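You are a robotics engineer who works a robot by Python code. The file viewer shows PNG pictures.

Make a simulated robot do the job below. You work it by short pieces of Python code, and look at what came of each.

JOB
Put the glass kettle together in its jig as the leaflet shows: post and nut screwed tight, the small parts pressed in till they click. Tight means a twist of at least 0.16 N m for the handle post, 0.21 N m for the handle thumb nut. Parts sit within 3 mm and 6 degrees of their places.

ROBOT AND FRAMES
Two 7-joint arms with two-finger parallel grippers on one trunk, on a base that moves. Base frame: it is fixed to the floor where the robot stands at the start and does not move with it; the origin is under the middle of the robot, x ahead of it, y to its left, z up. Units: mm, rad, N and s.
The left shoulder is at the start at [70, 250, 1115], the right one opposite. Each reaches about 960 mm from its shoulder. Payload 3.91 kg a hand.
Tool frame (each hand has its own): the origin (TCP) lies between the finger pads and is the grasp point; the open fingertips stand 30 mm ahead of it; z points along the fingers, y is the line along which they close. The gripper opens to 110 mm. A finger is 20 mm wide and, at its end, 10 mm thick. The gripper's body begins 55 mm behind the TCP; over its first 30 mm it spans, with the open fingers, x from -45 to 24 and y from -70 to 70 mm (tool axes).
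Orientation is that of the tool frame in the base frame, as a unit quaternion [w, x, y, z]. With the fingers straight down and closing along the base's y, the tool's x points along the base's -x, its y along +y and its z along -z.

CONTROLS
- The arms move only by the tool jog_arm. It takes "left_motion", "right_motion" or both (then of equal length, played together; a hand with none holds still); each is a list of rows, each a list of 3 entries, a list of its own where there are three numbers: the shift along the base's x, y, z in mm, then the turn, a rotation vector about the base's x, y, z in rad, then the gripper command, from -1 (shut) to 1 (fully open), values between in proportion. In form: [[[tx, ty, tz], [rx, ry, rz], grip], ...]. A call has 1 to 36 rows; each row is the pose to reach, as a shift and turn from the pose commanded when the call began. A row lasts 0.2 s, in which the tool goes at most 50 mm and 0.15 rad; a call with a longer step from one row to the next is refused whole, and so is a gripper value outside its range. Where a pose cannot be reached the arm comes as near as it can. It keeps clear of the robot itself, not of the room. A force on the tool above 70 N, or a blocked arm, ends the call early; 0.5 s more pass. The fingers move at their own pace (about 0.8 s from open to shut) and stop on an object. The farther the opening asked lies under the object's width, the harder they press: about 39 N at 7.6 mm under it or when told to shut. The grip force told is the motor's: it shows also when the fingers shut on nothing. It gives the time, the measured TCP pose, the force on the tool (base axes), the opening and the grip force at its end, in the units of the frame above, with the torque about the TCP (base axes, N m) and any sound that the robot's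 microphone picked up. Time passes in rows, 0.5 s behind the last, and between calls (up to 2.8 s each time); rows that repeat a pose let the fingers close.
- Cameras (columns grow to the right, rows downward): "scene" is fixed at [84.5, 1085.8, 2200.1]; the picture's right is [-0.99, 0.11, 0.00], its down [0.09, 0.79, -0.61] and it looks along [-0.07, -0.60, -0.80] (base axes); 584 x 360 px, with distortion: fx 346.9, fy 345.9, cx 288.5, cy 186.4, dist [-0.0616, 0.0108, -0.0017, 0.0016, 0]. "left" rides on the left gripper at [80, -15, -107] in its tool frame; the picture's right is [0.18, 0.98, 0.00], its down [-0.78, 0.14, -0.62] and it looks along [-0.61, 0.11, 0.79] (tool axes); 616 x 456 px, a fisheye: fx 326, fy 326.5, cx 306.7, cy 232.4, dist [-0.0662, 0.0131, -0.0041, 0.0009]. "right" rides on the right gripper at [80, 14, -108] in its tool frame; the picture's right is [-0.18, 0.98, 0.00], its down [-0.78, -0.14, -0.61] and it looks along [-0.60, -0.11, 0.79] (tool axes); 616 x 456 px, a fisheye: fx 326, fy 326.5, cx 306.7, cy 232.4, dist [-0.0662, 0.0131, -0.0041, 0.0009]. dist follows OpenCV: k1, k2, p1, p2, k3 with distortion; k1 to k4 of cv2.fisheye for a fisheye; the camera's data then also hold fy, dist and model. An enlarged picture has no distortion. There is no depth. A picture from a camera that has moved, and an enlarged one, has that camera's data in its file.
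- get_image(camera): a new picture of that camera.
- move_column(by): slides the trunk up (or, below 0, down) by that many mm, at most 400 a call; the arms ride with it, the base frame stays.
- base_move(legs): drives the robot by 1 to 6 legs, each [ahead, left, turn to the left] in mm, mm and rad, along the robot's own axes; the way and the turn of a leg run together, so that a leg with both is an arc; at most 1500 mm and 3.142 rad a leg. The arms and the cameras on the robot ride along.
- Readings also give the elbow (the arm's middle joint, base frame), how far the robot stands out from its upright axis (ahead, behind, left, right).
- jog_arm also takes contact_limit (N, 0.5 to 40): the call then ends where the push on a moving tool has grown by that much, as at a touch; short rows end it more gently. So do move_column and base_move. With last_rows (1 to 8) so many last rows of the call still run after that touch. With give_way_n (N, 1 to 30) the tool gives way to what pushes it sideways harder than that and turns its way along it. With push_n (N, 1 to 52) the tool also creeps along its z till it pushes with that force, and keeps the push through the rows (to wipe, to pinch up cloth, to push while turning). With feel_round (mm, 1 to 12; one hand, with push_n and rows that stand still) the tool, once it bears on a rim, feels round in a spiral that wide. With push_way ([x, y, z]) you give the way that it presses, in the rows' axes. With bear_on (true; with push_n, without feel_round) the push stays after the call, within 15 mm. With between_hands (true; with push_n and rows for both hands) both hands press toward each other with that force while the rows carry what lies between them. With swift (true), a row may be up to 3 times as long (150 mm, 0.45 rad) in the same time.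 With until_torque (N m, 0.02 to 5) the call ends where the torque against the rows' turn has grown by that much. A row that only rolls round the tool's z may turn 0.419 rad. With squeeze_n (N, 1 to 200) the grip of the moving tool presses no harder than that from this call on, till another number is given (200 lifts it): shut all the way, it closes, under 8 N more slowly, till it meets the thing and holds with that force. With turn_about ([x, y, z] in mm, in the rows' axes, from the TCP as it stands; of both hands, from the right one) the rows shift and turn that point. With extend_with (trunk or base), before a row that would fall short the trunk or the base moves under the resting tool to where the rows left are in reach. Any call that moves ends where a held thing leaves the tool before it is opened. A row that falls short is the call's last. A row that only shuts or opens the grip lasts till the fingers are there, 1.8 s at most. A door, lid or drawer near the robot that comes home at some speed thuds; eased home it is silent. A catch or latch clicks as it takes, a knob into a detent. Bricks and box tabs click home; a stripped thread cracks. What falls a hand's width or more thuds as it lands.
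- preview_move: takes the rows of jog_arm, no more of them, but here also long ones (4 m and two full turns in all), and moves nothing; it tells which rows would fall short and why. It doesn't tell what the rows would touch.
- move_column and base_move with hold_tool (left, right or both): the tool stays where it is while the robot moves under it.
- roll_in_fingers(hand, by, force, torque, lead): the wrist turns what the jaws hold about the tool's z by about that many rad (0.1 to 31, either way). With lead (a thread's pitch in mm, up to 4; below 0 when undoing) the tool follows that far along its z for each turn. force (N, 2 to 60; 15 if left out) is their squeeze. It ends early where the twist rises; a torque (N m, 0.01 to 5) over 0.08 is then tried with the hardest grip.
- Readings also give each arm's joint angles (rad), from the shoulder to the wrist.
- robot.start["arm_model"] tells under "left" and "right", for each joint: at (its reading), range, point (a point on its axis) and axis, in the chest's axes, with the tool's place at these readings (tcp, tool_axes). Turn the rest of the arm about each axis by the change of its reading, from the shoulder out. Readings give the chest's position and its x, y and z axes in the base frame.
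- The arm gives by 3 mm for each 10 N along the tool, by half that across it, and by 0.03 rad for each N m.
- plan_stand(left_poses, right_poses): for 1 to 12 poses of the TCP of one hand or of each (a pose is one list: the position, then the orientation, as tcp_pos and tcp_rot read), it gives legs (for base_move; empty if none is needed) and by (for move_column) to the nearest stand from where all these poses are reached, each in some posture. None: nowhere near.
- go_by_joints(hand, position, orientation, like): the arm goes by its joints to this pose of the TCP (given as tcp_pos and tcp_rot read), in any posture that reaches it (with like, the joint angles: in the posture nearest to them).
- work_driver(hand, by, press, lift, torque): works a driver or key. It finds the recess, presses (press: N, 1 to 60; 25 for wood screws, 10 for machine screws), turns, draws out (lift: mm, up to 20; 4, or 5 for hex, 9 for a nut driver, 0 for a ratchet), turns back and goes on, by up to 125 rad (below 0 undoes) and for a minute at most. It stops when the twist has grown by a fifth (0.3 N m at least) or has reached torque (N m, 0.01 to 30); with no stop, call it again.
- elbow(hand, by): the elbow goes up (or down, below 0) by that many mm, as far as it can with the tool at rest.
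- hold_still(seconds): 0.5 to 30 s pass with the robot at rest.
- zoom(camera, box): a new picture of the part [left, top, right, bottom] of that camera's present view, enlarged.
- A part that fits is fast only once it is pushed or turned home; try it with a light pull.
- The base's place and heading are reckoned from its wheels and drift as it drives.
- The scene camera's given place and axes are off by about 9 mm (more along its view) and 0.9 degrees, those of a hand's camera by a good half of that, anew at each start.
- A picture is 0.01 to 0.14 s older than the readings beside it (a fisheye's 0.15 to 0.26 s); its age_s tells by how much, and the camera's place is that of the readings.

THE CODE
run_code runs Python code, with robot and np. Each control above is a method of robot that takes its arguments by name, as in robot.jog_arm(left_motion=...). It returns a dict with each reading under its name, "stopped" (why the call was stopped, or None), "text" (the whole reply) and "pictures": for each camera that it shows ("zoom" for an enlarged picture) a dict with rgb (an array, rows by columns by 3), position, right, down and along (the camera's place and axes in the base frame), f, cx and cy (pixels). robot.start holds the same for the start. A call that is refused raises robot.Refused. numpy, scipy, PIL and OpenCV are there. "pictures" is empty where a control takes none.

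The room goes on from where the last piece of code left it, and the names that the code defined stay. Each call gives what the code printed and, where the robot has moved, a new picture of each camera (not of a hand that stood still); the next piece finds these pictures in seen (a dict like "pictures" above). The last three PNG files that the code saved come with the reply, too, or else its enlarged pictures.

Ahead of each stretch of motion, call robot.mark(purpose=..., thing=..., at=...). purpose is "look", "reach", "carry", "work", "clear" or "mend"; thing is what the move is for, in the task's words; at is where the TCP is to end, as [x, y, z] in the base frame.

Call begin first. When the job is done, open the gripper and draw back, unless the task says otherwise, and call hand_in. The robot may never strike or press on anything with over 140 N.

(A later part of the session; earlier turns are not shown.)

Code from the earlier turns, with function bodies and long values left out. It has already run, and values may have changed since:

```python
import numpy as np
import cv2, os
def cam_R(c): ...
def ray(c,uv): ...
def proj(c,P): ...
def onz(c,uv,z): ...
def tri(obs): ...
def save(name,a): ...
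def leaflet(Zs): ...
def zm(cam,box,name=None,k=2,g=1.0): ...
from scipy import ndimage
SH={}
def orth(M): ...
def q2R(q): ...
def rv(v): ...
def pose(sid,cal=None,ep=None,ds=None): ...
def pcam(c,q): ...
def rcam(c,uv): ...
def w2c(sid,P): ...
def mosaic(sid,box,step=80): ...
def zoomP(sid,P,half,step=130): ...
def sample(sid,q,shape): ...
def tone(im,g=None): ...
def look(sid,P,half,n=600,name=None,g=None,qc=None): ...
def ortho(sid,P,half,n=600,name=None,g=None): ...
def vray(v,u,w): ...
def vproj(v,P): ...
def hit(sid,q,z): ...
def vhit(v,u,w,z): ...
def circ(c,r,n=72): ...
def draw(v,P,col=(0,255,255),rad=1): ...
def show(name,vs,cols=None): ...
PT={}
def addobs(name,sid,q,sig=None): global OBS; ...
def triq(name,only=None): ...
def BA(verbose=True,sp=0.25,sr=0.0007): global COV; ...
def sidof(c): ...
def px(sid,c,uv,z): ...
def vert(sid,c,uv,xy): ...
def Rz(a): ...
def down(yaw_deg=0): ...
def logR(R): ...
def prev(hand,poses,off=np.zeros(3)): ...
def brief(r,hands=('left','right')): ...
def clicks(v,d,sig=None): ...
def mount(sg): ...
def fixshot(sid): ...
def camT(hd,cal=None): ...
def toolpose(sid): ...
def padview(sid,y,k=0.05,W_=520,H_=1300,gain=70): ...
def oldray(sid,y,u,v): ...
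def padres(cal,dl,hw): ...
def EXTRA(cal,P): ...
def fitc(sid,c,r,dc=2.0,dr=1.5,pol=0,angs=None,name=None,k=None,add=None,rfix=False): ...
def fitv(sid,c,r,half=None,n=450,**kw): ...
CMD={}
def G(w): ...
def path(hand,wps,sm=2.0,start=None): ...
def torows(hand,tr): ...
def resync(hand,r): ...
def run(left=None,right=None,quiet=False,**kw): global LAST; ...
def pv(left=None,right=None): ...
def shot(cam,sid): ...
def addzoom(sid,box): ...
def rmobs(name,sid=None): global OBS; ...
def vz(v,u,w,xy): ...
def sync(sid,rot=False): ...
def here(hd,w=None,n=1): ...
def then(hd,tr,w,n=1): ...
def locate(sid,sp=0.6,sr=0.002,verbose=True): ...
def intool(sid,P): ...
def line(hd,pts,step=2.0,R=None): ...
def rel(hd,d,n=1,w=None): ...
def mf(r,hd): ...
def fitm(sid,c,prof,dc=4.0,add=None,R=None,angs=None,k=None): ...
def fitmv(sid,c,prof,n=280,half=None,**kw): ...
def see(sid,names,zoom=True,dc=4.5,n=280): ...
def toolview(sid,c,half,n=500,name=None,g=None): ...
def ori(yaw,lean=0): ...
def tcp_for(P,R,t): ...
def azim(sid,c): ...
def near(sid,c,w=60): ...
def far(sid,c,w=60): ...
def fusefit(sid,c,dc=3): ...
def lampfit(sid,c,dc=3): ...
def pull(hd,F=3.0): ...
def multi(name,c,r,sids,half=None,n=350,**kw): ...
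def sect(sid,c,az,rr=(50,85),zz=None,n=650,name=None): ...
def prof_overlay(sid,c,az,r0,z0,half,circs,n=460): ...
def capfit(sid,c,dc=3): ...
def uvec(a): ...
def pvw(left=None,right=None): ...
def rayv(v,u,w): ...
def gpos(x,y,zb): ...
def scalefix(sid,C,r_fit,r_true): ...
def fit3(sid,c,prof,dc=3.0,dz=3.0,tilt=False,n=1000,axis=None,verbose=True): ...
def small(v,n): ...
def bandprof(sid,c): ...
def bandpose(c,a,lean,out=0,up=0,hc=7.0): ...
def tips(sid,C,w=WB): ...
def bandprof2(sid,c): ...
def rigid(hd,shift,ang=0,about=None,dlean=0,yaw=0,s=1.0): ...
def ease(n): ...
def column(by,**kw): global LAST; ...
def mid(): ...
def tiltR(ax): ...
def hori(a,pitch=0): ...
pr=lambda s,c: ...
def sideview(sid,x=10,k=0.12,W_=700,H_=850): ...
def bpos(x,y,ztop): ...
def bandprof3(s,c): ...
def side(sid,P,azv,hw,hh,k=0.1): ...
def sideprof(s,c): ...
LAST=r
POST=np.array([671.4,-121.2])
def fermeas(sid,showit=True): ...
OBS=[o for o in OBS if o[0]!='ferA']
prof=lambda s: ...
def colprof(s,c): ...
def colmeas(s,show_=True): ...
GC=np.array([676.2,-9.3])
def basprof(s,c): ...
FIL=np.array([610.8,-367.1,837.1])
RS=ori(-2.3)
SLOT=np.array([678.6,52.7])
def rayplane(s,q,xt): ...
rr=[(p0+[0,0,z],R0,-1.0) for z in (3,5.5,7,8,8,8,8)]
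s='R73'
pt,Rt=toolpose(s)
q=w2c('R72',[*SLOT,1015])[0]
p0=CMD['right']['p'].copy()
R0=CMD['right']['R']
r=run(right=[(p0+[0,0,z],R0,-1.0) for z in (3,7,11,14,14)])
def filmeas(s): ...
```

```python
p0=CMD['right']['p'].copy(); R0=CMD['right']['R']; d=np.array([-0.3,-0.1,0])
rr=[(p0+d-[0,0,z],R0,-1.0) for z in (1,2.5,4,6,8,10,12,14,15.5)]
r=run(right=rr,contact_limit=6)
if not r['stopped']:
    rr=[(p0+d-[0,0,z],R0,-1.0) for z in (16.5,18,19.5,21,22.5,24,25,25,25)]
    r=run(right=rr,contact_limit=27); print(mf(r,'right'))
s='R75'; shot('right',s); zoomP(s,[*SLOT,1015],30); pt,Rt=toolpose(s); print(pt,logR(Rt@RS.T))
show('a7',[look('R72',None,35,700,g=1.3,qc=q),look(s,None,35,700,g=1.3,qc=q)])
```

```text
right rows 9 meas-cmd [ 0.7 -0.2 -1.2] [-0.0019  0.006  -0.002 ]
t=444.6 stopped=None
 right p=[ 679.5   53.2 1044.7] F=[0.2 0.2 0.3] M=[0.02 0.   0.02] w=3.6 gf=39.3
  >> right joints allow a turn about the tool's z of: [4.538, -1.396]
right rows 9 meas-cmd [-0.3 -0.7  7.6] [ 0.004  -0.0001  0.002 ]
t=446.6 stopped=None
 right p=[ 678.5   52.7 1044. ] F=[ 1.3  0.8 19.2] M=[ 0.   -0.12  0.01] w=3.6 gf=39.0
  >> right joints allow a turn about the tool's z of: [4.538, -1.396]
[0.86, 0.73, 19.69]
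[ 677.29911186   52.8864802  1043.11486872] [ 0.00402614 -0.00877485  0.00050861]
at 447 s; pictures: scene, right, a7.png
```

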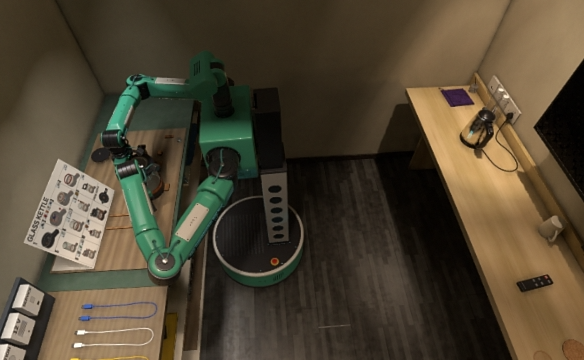

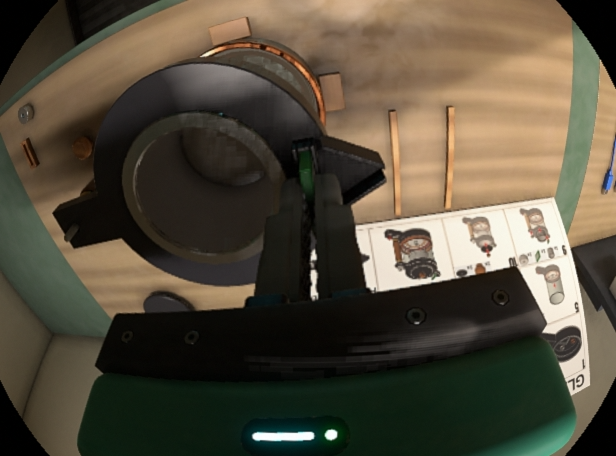

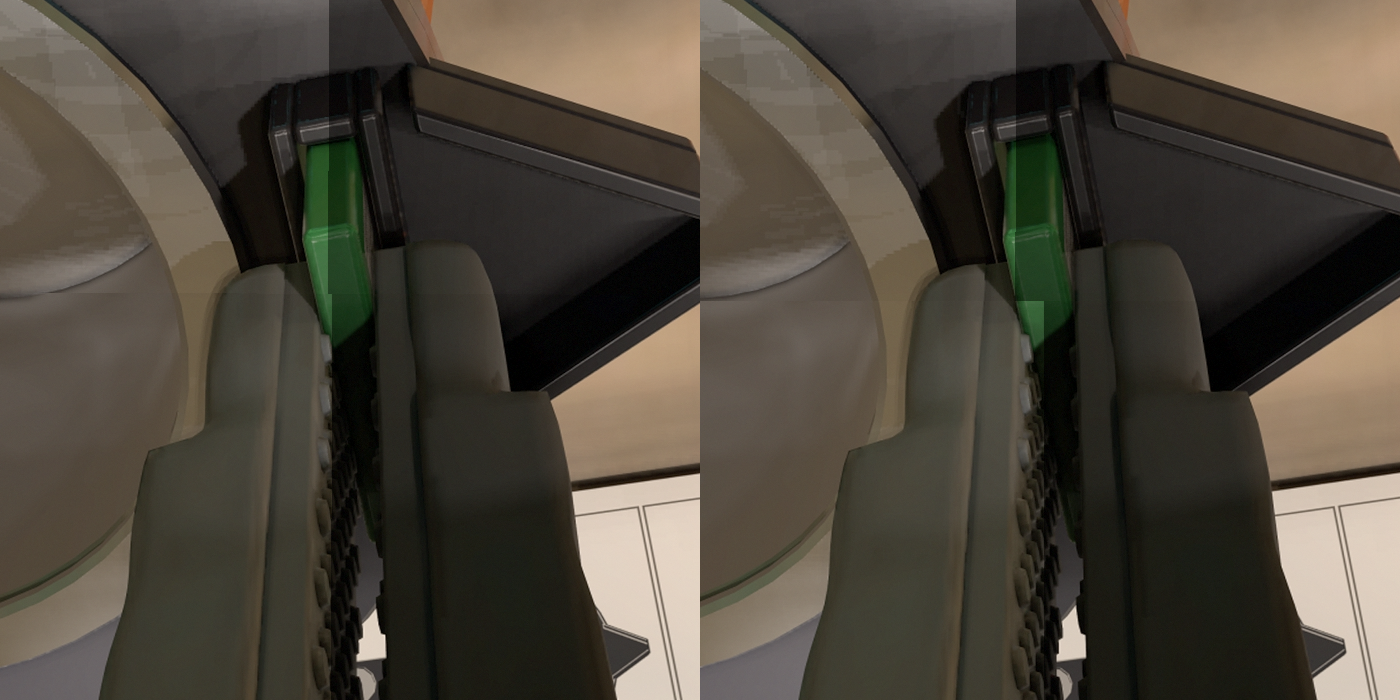

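```python
p0=CMD['right']['p'].copy(); R0=CMD['right']['R']
rr=[(p0-[0,0,z],R0,-1.0) for z in (1.5,3,4.5,6,7,7,7,7)]
r=run(right=rr,contact_limit=22); print(mf(r,'right'))
s='R76'; shot('right',s); zoomP(s,[*SLOT,1015],30); pt,Rt=toolpose(s); print(pt,logR(Rt@RS.T))
show('a7',[look('R75',None,35,700,g=1.3,qc=q),look(s,None,35,700,g=1.3,qc=q)])
```

```text
right rows 8 meas-cmd [-0.4 -0.5 14.4] [ 0.0059 -0.0041  0.    ]
t=448.4 stopped=None
 right p=[ 678.4   52.9 1043.8] F=[ 0.4 -0.6 34.7] M=[-0.02 -0.05  0.01] w=3.6 gf=38.6
  >> right joints allow a turn about the tool's z of: [4.538, -1.396]
[0.42, -0.36, 34.49]
[ 677.21404307   53.08880502 1042.94724299] [ 0.00600537 -0.01000559  0.00041924]
at 448 s; pictures: scene, a7.png
```

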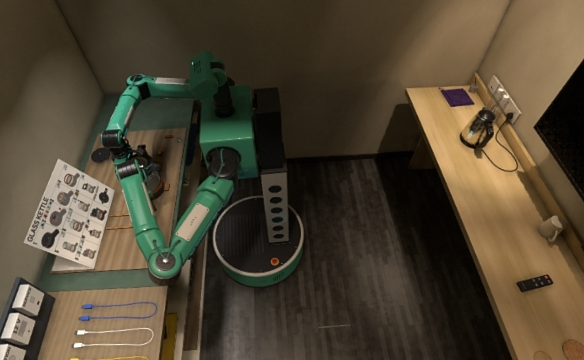

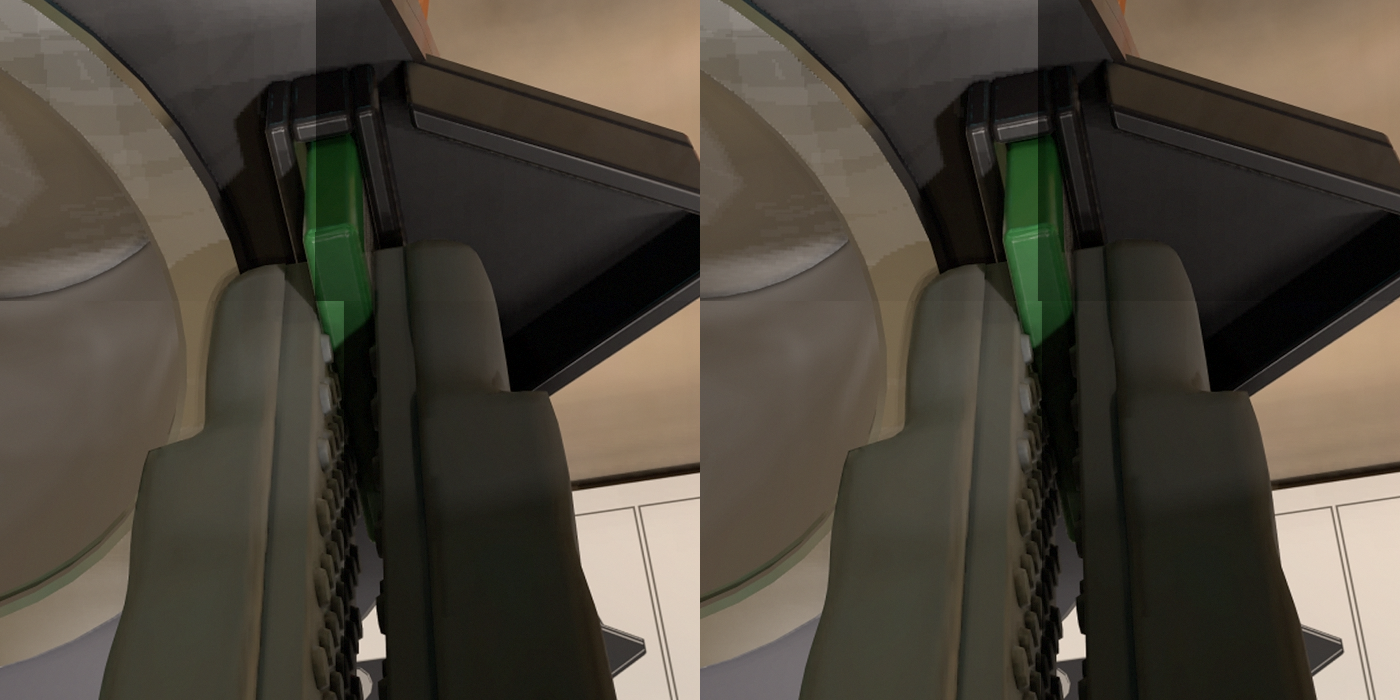

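```python
cands=[]
for s_ in SH:
    try:
        p,R=pose(s_); qq=w2c(s_,FIL)[0]
        if SH[s_]['cam']!='scene' and p[1]<-367 and qq[2]>0: cands.append((s_,p.round(0),len(SH[s_]['pics'])))
    except Exception as e: pass
print(cands)
zoomP('R76',[890,100,870],60); shot('left','L54'); zoomP('L54',[*SLOT,1015],35); zoomP('L54',[890,100,870],110)
show('a7',[look('L54',[*SLOT,1015],40,700,g=1.3),look('L54',[892,105,868],70,700)])
```

```text
[]
at 448 s; pictures: a7.png
```

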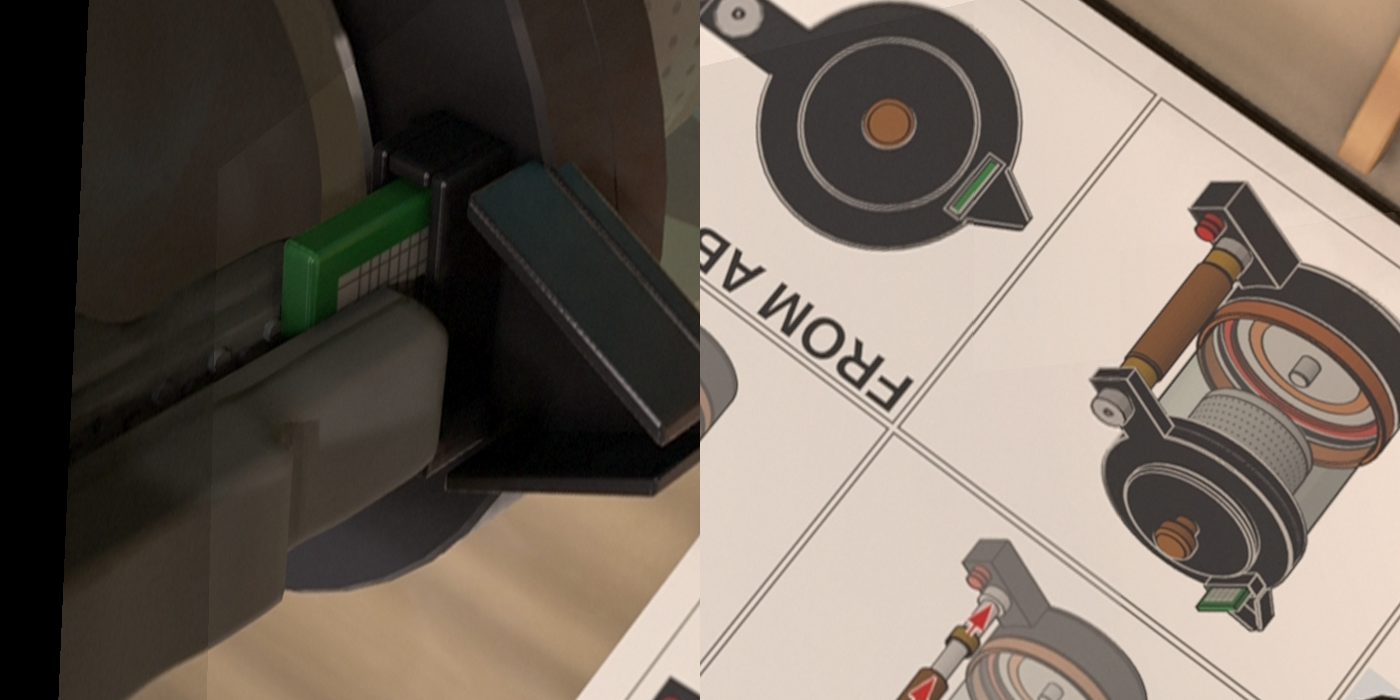

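```python
N_=PT['nut']
vs=[side(s_,N_-[0,0,8],azim(s_,N_)+180,22,22,0.1) for s_ in('R48','R56','R57')]
vs2=[ortho(s_,N_,22,440) for s_ in('R48','R66','R57')]
show('a7',vs+vs2,3)
for s_ in('R48','R56','R57'): print(pose(s_)[0].round(1))
```

```text
[ 726.9 -348.4  972.2]
[ 547.6 -222.3 1084.8]
[ 538.4 -252.3  962.6]
at 448 s; pictures: a7.png
```

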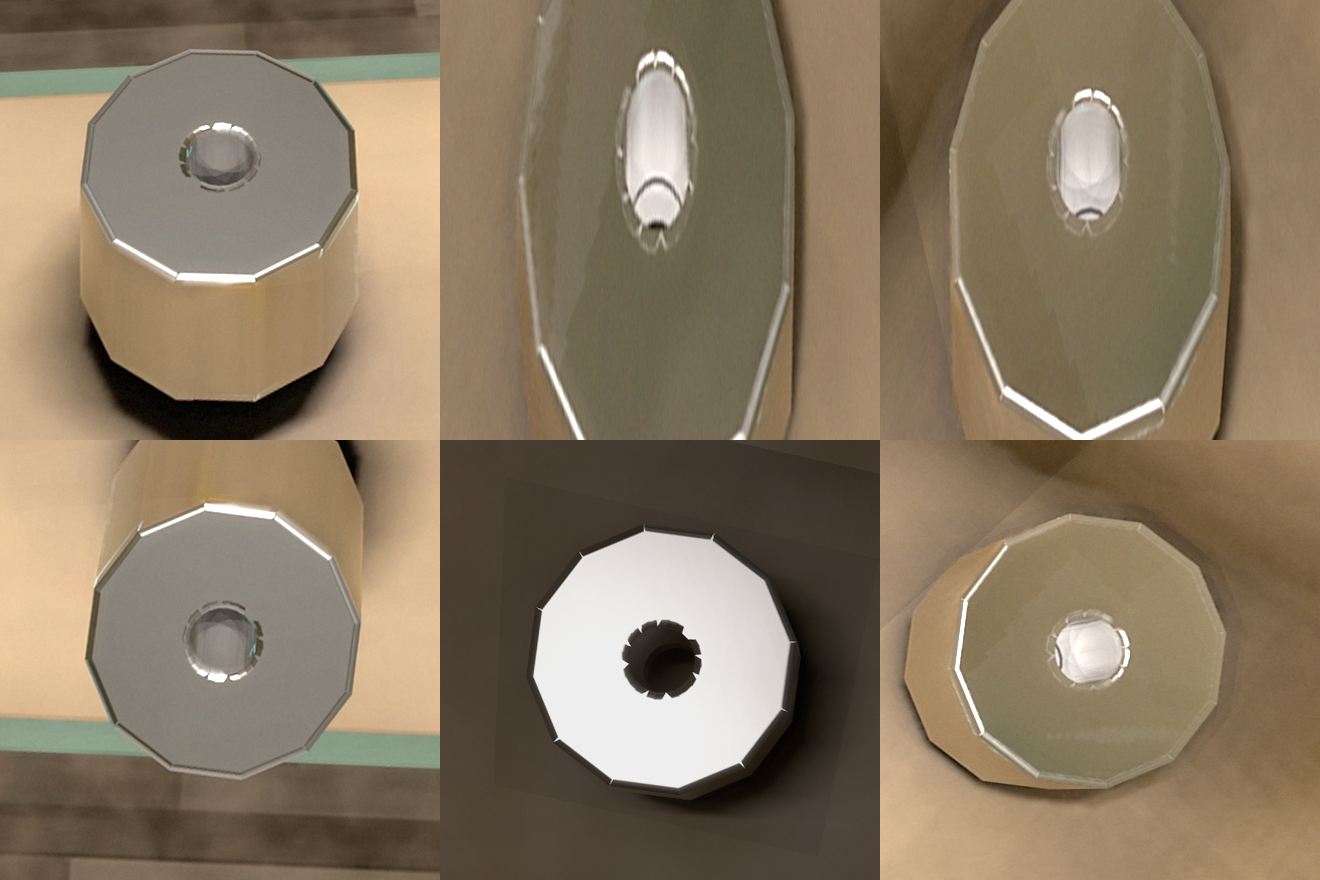

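```python
robot.mark(purpose="clear",thing="green filter",at=[677.5,53,1075])
p0=CMD['right']['p'].copy(); R0=CMD['right']['R']
r=run(right=[(p0+[0,0,7],R0,-1.0),(p0+[0,0,13],R0,-1.0),(p0+[0,0,13.5],R0,G(18)),(p0+[0,0,13.5],R0,G(18))])
print(CMD['right']['p'])
p0=CMD['right']['p'].copy(); RN=ori(-8.4)
robot.mark(purpose="reach",thing="handle thumb nut",at=[551.9,-330.9,850])
rr=path('right',[(p0+[0,0,32],None,20,14),([600,-130,1080],RN,36,45),([555,-315,935],RN,42,42),([552.4,-330.9,890],RN,42,25),([552.4,-330.9,853],RN,42,12)])
if pv(right=rr):
    r=run(right=rr); print(r['right_joint angles'],r['right_elbow'],r['chest position'])
    s='R77'; shot('right',s); zoomP(s,N_,24); zoomP(s,PT['knob'],22); pt,Rt=toolpose(s); print(pt,logR(Rt@RN.T))
    n1=fitv(s,N_,13.2,half=20,n=700,dc=4,dr=0.8,pol=0); print(intool(s,n1['C']))
    n2=fitv(s,N_,3.8,half=8,n=700,dc=4,dr=0.6,pol=0); print(intool(s,n2['C']))
    show('a7',[n1,n2])
```

```text
right rows 4 meas-cmd [-1.   0.6 -0.6] [ 0.002 -0.     0.   ]
t=449.7 stopped=None
 right p=[ 677.8   54.  1042.3] F=[-0.2  0.4  0.2] M=[0.   0.   0.02] w=17.4 gf=0.0
  >> right joints allow a turn about the tool's z of: [4.538, -1.396]
[ 678.8   53.4 1042.9]
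preview 20 rows: every row is in reach
right rows 20 meas-cmd [-1.  -0.5 -1.1] [-0.0035  0.0063  0.0066]
t=454.5 stopped=None
 right p=[ 551.4 -331.4  851.9] F=[ 0.2  0.1 -0.8] M=[-0.02 -0.01 -0.01] w=42.3 gf=0.2
  >> right joints allow a turn about the tool's z of: [4.887, -1.047]
[1.196, 1.307, -1.627, 2.318, -1.934, 1.342, -1.943] [358.3, -633.3, 1135.3] [178.4, -1.7, 1181.9]
[ 550.39317889 -331.03509722  851.38552887] [-0.00425906  0.00835118  0.00676305]
R77 [ 550.93 -330.15  825.49] r 13.37
[-0.60466246  1.08676986 25.88280782]
R77 [ 550.93 -330.15  825.49] r 3.34
[-0.60466246  1.08676986 25.88280782]
at 455 s; pictures: scene, right, a7.png
```

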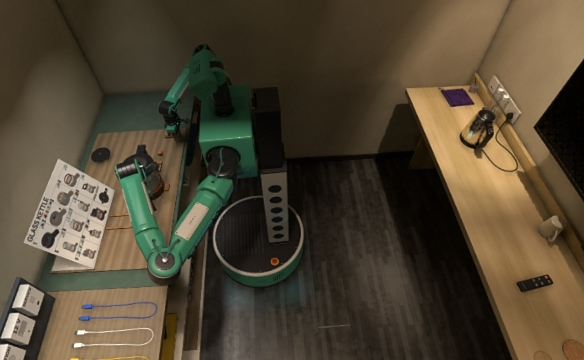

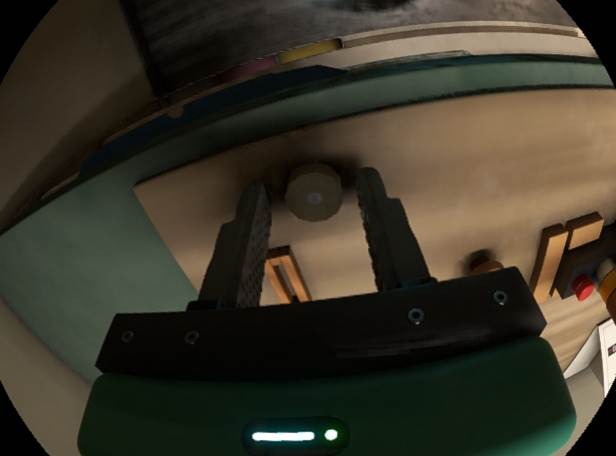

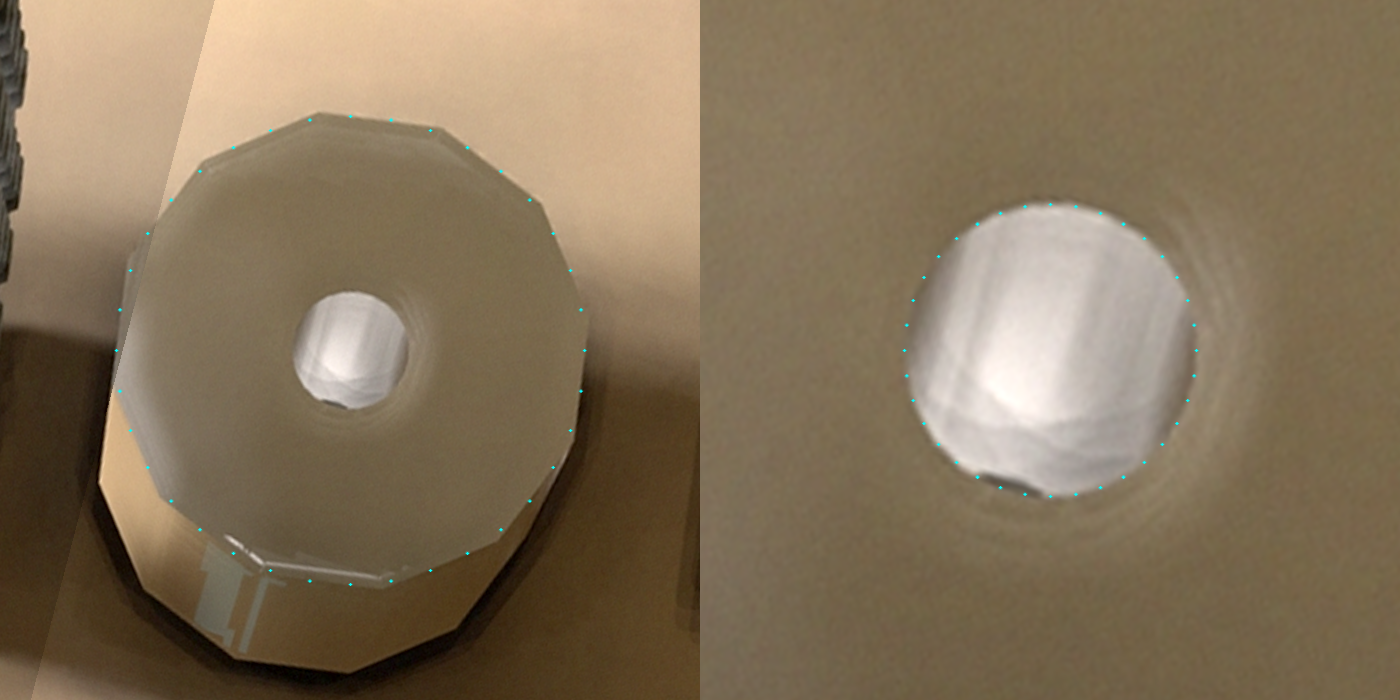

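```python
print(sync('R77'))
p0=CMD['right']['p'].copy(); RN=ori(-7.2)
r=run(right=line('right',[p0+[0.9,0.8,-9.3]],3.2,R=RN),contact_limit=4)
r=run(right=here('right',0),squeeze_n=22)
s='R78'; shot('right',s); zoomP(s,N_,24); pt,Rt=toolpose(s); print(pt,logR(Rt@RN.T))
n1=fitv(s,N_,13.4,half=20,n=700,dc=3,dr=0.6,pol=0,angs=[(-60,45),(125,230)]); print(intool(s,n1['C']))
n2=fitv(s,N_,3.35,half=8,n=700,dc=3,dr=0.3,pol=0); print(intool(s,n2['C']))
show('a7',[n1,n2])
```

```text
[-2.01 -0.14 -1.61]
right rows 3 meas-cmd [ 0.3 -0.2  0.6] [-0.0056  0.0064  0.0016]
t=455.5 stopped=None
 right p=[ 551.6 -330.4  842.7] F=[ 0.2 -0.8  0.8] M=[0.01 0.01 0.03] w=42.3 gf=0.2
  >> right joints allow a turn about the tool's z of: [4.887, -1.047]
right rows 1 meas-cmd [0.  0.4 1.2] [0.0022 0.0039 0.0036]
t=456.9 stopped=None
 right p=[ 551.3 -329.8  843.3] F=[-0.9 -1.3  2.6] M=[ 0.01 -0.04  0.01] w=26.6 gf=23.0
  >> right joints allow a turn about the tool's z of: [4.887, -1.047]
[ 551.46335608 -329.55423244  843.15618729] [0.00262123 0.00418841 0.00156517]
R78 [ 551.67 -329.4   825.49] r 13.48
[-0.26971114  0.14138257 17.66213642]
R78 [ 551.66 -329.36  825.49] r 3.36
[-0.24646397  0.17627312 17.66231316]
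at 457 s; pictures: scene, right, a7.png
```

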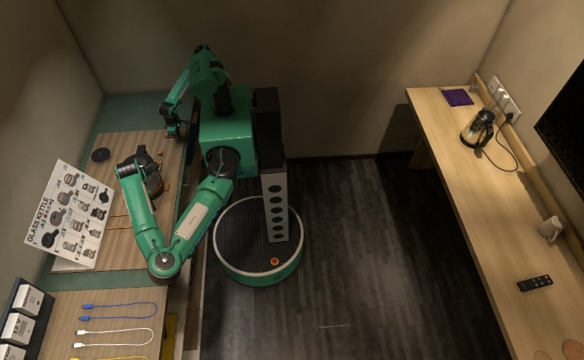

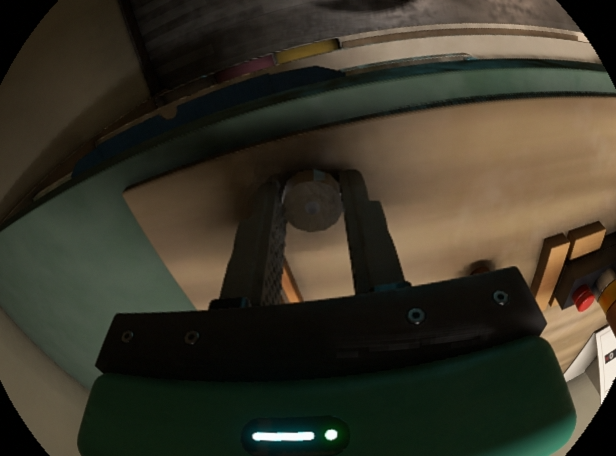

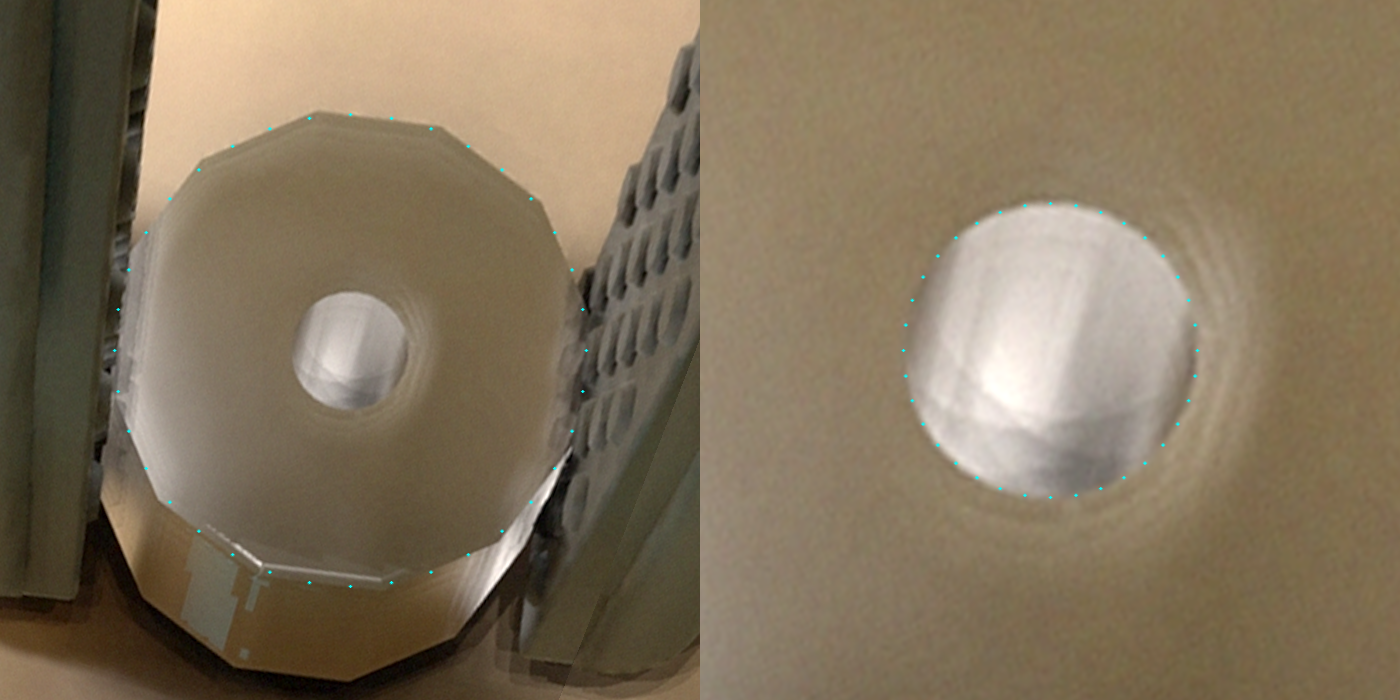

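```python
print(sync('R78'))
NT=np.array([-0.35,0.15,17.9])
robot.mark(purpose="carry",thing="handle thumb nut",at=[*POST,1040])
p0=CMD['right']['p'].copy()
rr=path('right',[(p0+[0,0,25],None,None,9),([615,-225,1045],None,None,28),([664,-135,1078],None,None,26),([671.3,-121.4,1072],None,None,10)],sm=2.5)
if pv(right=rr):
    r=run(right=rr); print(r['right_joint angles'],r['right_elbow'],r['chest position'])
    s='R79'; shot('right',s); pt,Rt=toolpose(s); print(pt,logR(Rt@RN.T)); Nt=pt+Rt@NT
    zoomP(s,Nt,20); zoomP(s,[*POST,1000],30); zoomP(s,[*GC,998],80); zoomP(s,[*SLOT,1015],25)
    n2=fitv(s,Nt,3.35,half=16,n=460,dc=2,dr=0.3,pol=0); print(intool(s,n2['C']))
    st=fitv(s,[*POST,1010],2,half=10,n=460,dc=3.5,dr=0.3,pol=0)
    o=fitv(s,[*GC,999],50.3,n=460,dc=4,dr=1.0,pol=0,angs=[(20,300)])
    show('a7',[n2,st,o,look(s,[*POST,1005],35,460,g=1.3),look(s,[*SLOT,1015],30,460,g=1.3),ortho(s,[*POST,996],30,460,g=1.5)],3)
```

```text
[0.17 0.68 1.07]
preview 19 rows: every row is in reach
right rows 19 meas-cmd [ 1.7  0.3 -0.9] [0.0004 0.006  0.0036]
t=461.4 stopped=None
 right p=[ 673.  -121.1 1071.1] F=[-0.1  0.9 -0.4] M=[0.01 0.01 0.01] w=26.6 gf=23.2
  >> right joints allow a turn about the tool's z of: [4.712, -1.222]
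[1.613, 0.642, -1.398, 1.995, -1.456, 1.737, -1.653] [576.9, -475.9, 1202.4] [177.7, -0.4, 1180.9]
[ 671.99986257 -121.32750163 1071.01601687] [0.00159382 0.00555435 0.00239395]
R79 [ 672.3  -121.21 1053.11] r 3.34
[-0.38331775  0.1352348  17.89979661]
R79 [ 672.23 -121.29 1010.  ] r 2.44
R79 [675.69  -9.49 999.  ] r 50.06
at 461 s; pictures: scene, right, a7.png
```

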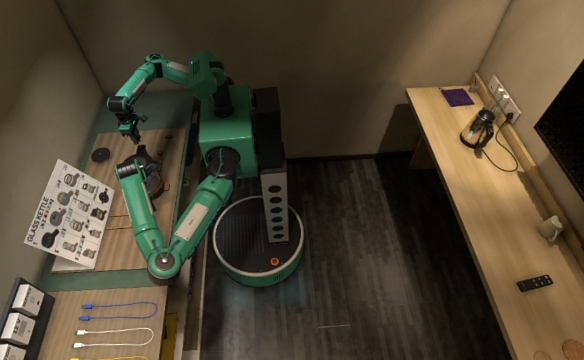

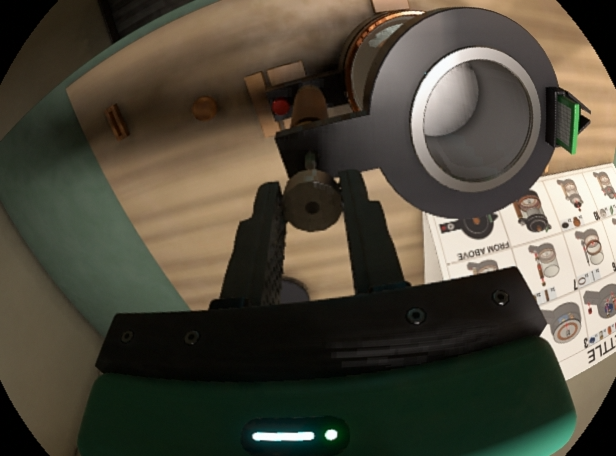

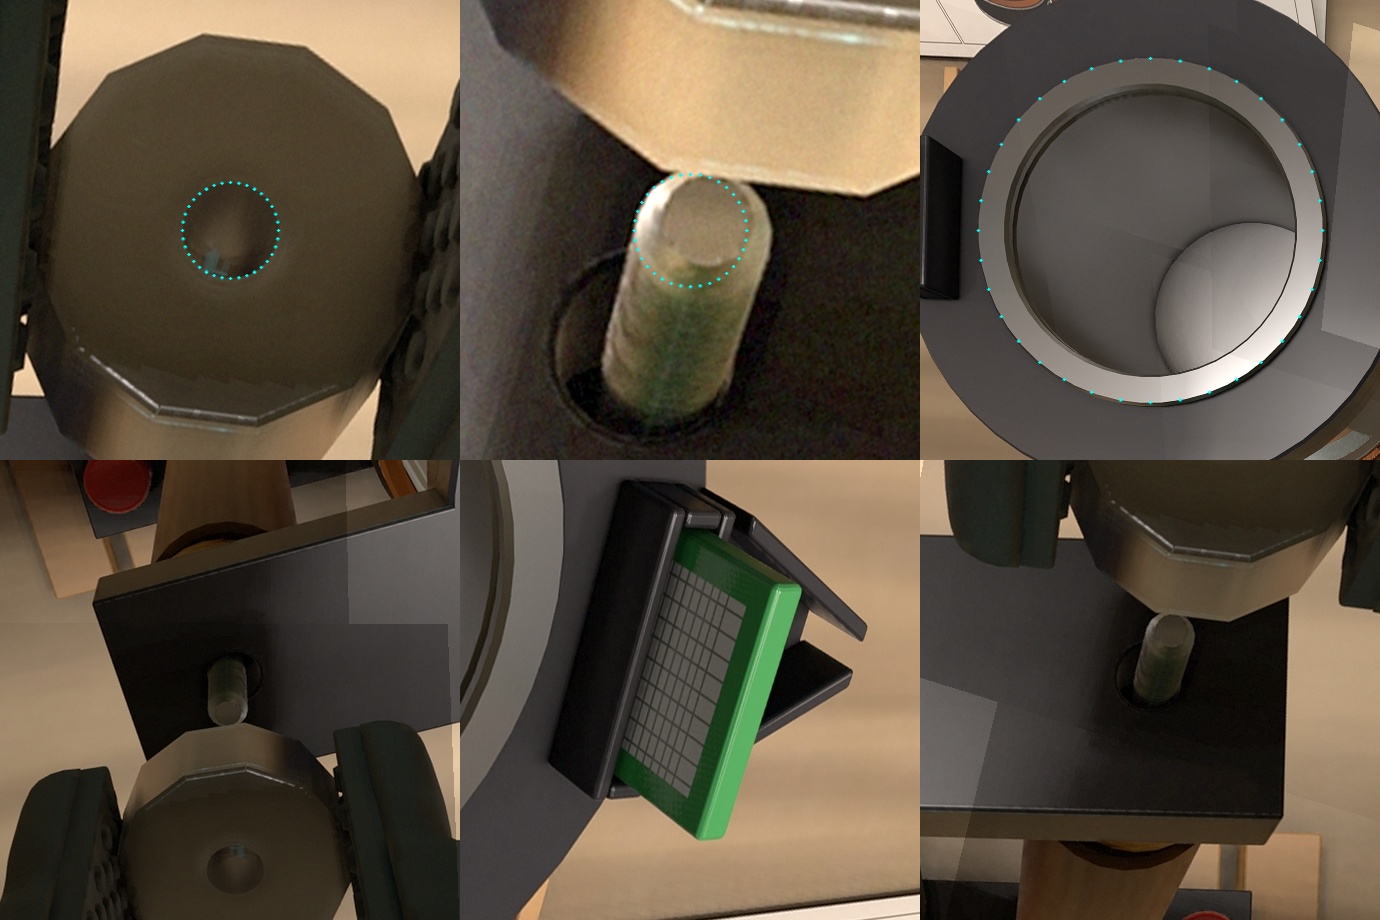

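```python
p0=CMD['right']['p'].copy()
r=run(right=path('right',[(p0+[0.5,-0.8,-23],None,None,7)]))
s='R80'; shot('right',s); pt,Rt=toolpose(s); print(pt,logR(Rt@RN.T)); Nt=pt+Rt@NT; print(Nt,pt+Rt@(NT+[0,0,16.7]))
zoomP(s,[*POST,1000],30); zoomP(s,[*GC,998],80)
o=fitv(s,[*GC,999],50.3,n=460,dc=4,dr=1.0,pol=0,angs=[(20,300)])
va=ortho(s,[*POST,996],30,700,g=1.5); vb=ortho('R79',[*POST,996],30,700,g=1.5)
show('a7',[va,vb])
```

```text
right rows 6 meas-cmd [ 1.4 -2.  -0.4] [0.0004 0.006  0.0036]
t=462.9 stopped=None
 right p=[ 673.2 -124.2 1048.6] F=[0.6 0.4 0.3] M=[ 0.    0.01 -0.02] w=26.6 gf=22.9
  >> right joints allow a turn about the tool's z of: [4.712, -1.222]
[ 672.21986322 -123.86031904 1047.92962053] [0.00247639 0.00622303 0.00290342]
[ 672.47413514 -123.71013832 1030.02800631] [ 672.37015136 -123.66893379 1013.32838088]
R80 [675.04 -10.47 999.  ] r 49.70
at 463 s; pictures: scene, right, a7.png
```

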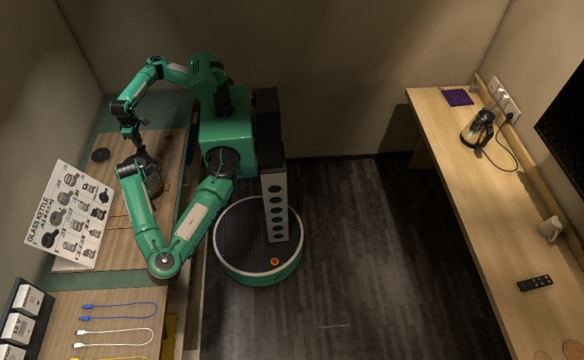

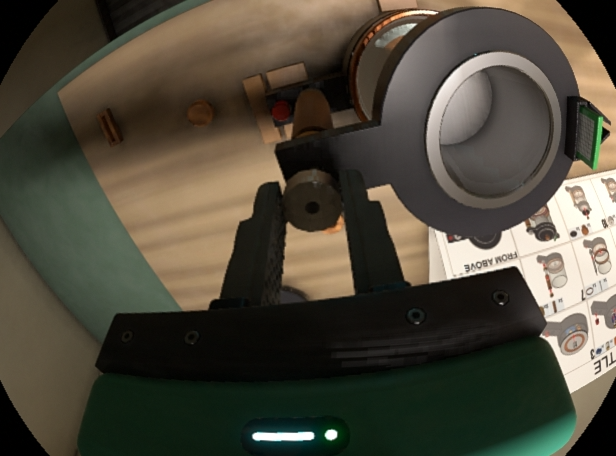

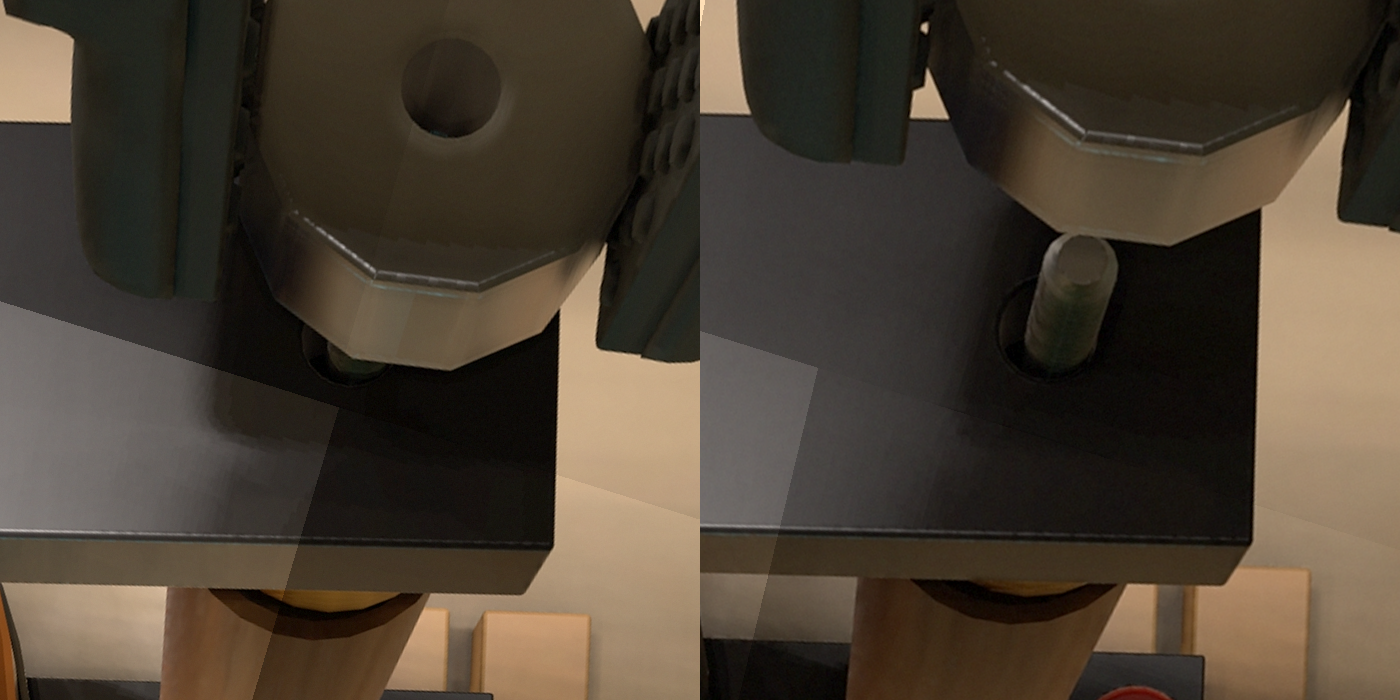

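```python
def fitpoly(sid,c,r,ph,dc=1.5,dr=0.5,dp=3,sides=range(12),k=0.04,show_=False):
    c=np.array(c,float); half=r+dr+dc+2; n=int(2*half/k)//2*2; k=2*half/n
    gx,gy=np.meshgrid(np.arange(n)-n/2,np.arange(n)-n/2)
    Wp=np.stack([c[0]-gy*k,c[1]-gx*k,np.full(gx.shape,c[2])],-1).reshape(-1,3)
    im=np.log(np.maximum(sample(sid,w2c(sid,Wp),(n,n)),0)+12); sm=2.5
    Gx=np.stack([-ndimage.gaussian_filter(im[...,i],sm,order=(1,0)) for i in range(3)],-1); Gy=np.stack([-ndimage.gaussian_filter(im[...,i],sm,order=(0,1)) for i in range(3)],-1)
    J=np.repeat(np.array(list(sides)),7); T=np.tile(np.linspace(-2.6,2.6,7),len(list(sides)))
    def pts(X):
        a=np.radians(X[:,3:4]+30*J); ca,sa=np.cos(a),np.sin(a); return X[:,0:1]+X[:,2:3]*ca-T*sa, X[:,1:2]+X[:,2:3]*sa+T*ca,ca,sa
    def score(X):
        x,y,ca,sa=pts(X); u=(n/2-y/k).astype(np.float32); v=(n/2-x/k).astype(np.float32)
        g=cv2.remap(Gx,u,v,cv2.INTER_LINEAR)*ca[...,None]+cv2.remap(Gy,u,v,cv2.INTER_LINEAR)*sa[...,None]
        return np.sqrt(np.linalg.norm(g,axis=-1)).mean(1)
    rng=np.random.default_rng(0); b=np.array([0,0,r,ph]); S=np.array([dc/2,dc/2,dr/2,dp/2])
    for it in range(16):
        g=b+rng.normal(size=(6000,4))*S; g[0]=b; sc=score(g); b=g[np.argsort(-sc)[:10]].mean(0); S=S*0.7
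    C=c+[b[0],b[1],0]; v=ortho(sid,C,r+4,460); x,y,_,_=pts(b[None]); draw(v,np.c_[c[0]+x[0],c[1]+y[0],0*x[0]+c[2]]); v['C']=C; v['r']=b[2]
    print(sid,C.round(2),'apothem %.2f phase %.1f'%(b[2],b[3])); return v
w=see('R48',['ferB'],n=200,zoom=False); addobs('ferA0','R48',w2c('R48',[597.9+0.37,-312.6-0.21,824.38])[0]); PT['ferA0']=np.array([597.9,-312.6,824.38]); OBS=[o for o in OBS if not(o[1]=='R48' and o[0]=='ferA')]; locate('R48',sp=3)
vs=[]
for s_ in('R47','R48','R56','R66','R77','R78'):
    vs.append(fitpoly(s_,fitc(s_,PT['nut'],13.3,dc=3,dr=0.5)[0],13.3,-7)); addobs('nut2',s_,w2c(s_,vs[-1]['C'])[0])
print(triq('nut2',['R47','R48','R56','R66']))
show('a7',vs,3)
```

```text
ferB [ 0.91 -0.17  0.  ]
R48 ds [-0.9613  0.3777 -0.6716  0.      0.      0.    ] {'ferB': 0.01, 'ferA0': 0.01} tool [ 713.57 -319.12  844.86] tilt [ 0.0033 -0.0017 -0.0012]
R47 [ 553.47 -330.68  825.49] apothem 12.88 phase -7.1
R48 [ 553.24 -331.02  825.49] apothem 13.08 phase -7.9
R56 [ 552.16 -330.84  825.49] apothem 13.25 phase -7.5
R66 [ 551.98 -331.02  825.49] apothem 12.55 phase -7.5
R77 [ 550.92 -330.16  825.49] apothem 13.29 phase -7.3
R78 [ 551.65 -329.37  825.49] apothem 13.37 phase -6.9
(array([ 552.23541574, -330.9001248 ,  824.5133669 ]), {'R47': 0.44, 'R48': 0.1, 'R56': 0.33, 'R66': 0.12})
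at 463 s; pictures: a7.png
```

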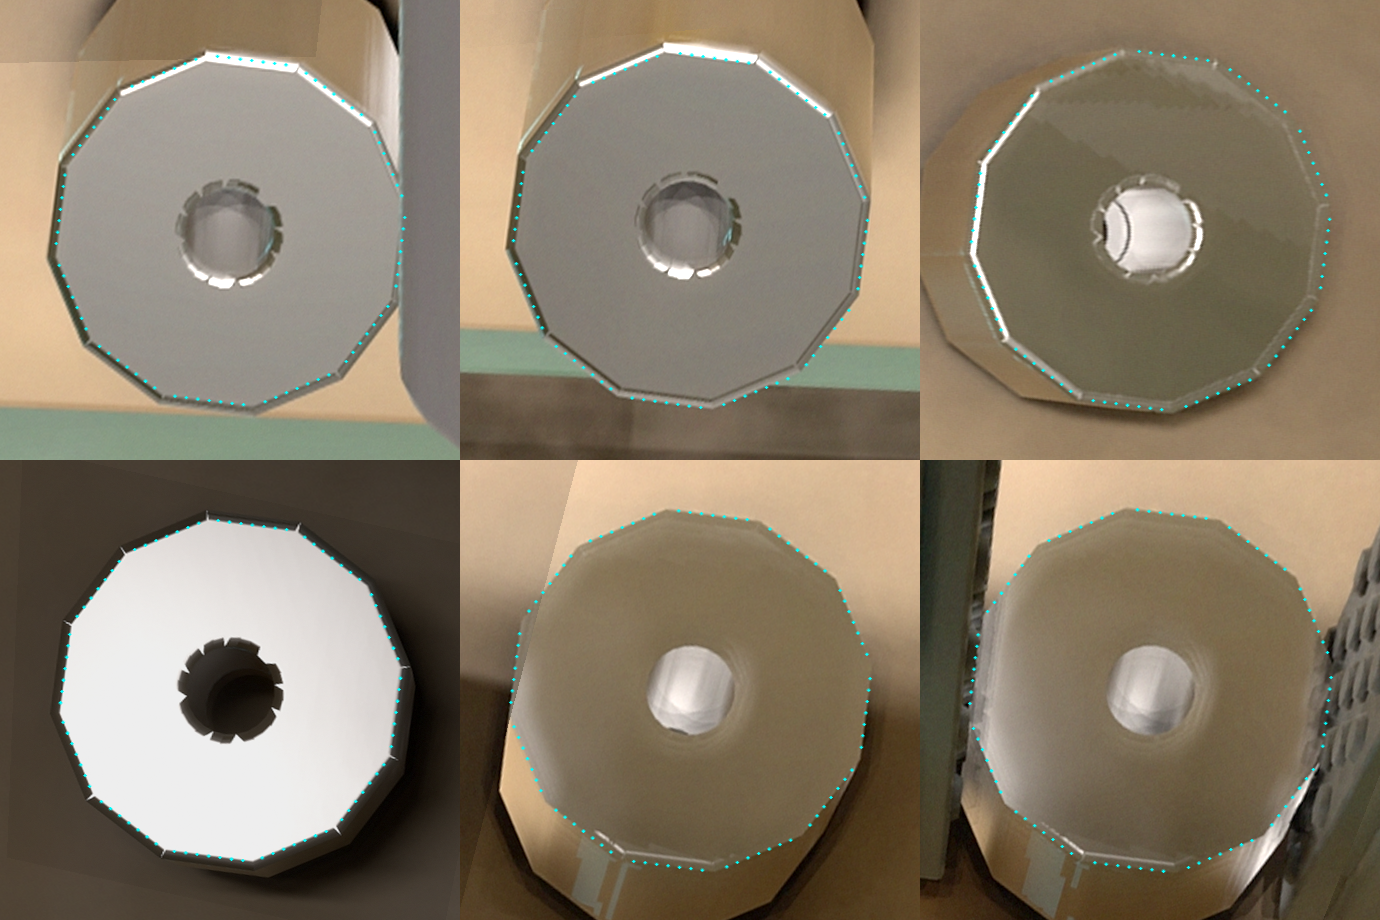

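```python
p0=CMD['right']['p'].copy(); d=np.array([0.9,0.9,0])
rr=[(p0+d-[0,0,1],RN,-1.0)]+[(p0+d-[0,0,z],RN,-1.0) for z in np.arange(2.5,21,1.5)]
r=run(right=rr,contact_limit=4)
def nutview(s):
    shot('right',s); pt,Rt=toolpose(s); print(pt,logR(Rt@RN.T)); zoomP(s,[*POST,1005],30); zoomP(s,[*GC,998],80)
    o=fitv(s,[*GC,999],50.3,n=460,dc=5,dr=1.5,pol=0,angs=[(20,300)]); Cc=scalefix(s,o['C'],o['r'],50.5)
    print('flange',Cc.round(2),'nut bottom above tab %.1f'%(pt[2]-34.4-(Cc[2]-3)))
    show('a7',[ortho(s,[*POST,Cc[2]-3],30,700,g=1.5),look(s,[*POST,1005],30,700,g=1.3)])
nutview('R81')
```

```text
right rows 14 meas-cmd [-0.6 -0.1 16. ] [0.0004 0.006  0.0036]
t=464.5 stopped=stopped in row 6 (right hand): the force on the tool changed by as much as was asked; the commanded pose now lies on the row's line, as far along as the tool got
 right p=[ 672.1 -121.4 1044.5] F=[-0.9 -0.2 -1. ] M=[0.03 0.04 0.01] w=26.6 gf=22.8
  >> right joints allow a turn about the tool's z of: [4.712, -1.222] | stopped in row 6 (right hand): the force on the tool changed by as much as was asked; the commanded pose now lies on the row's line, as far along as the tool got
[ 671.91765759 -121.48978713 1044.42348358] [0.00286543 0.00626066 0.0028926 ]
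R81 [674.7   -8.94 999.  ] r 50.03
flange [675.43  -8.1  997.61] nut bottom above tab 15.4
at 465 s; pictures: scene, right, a7.png
```

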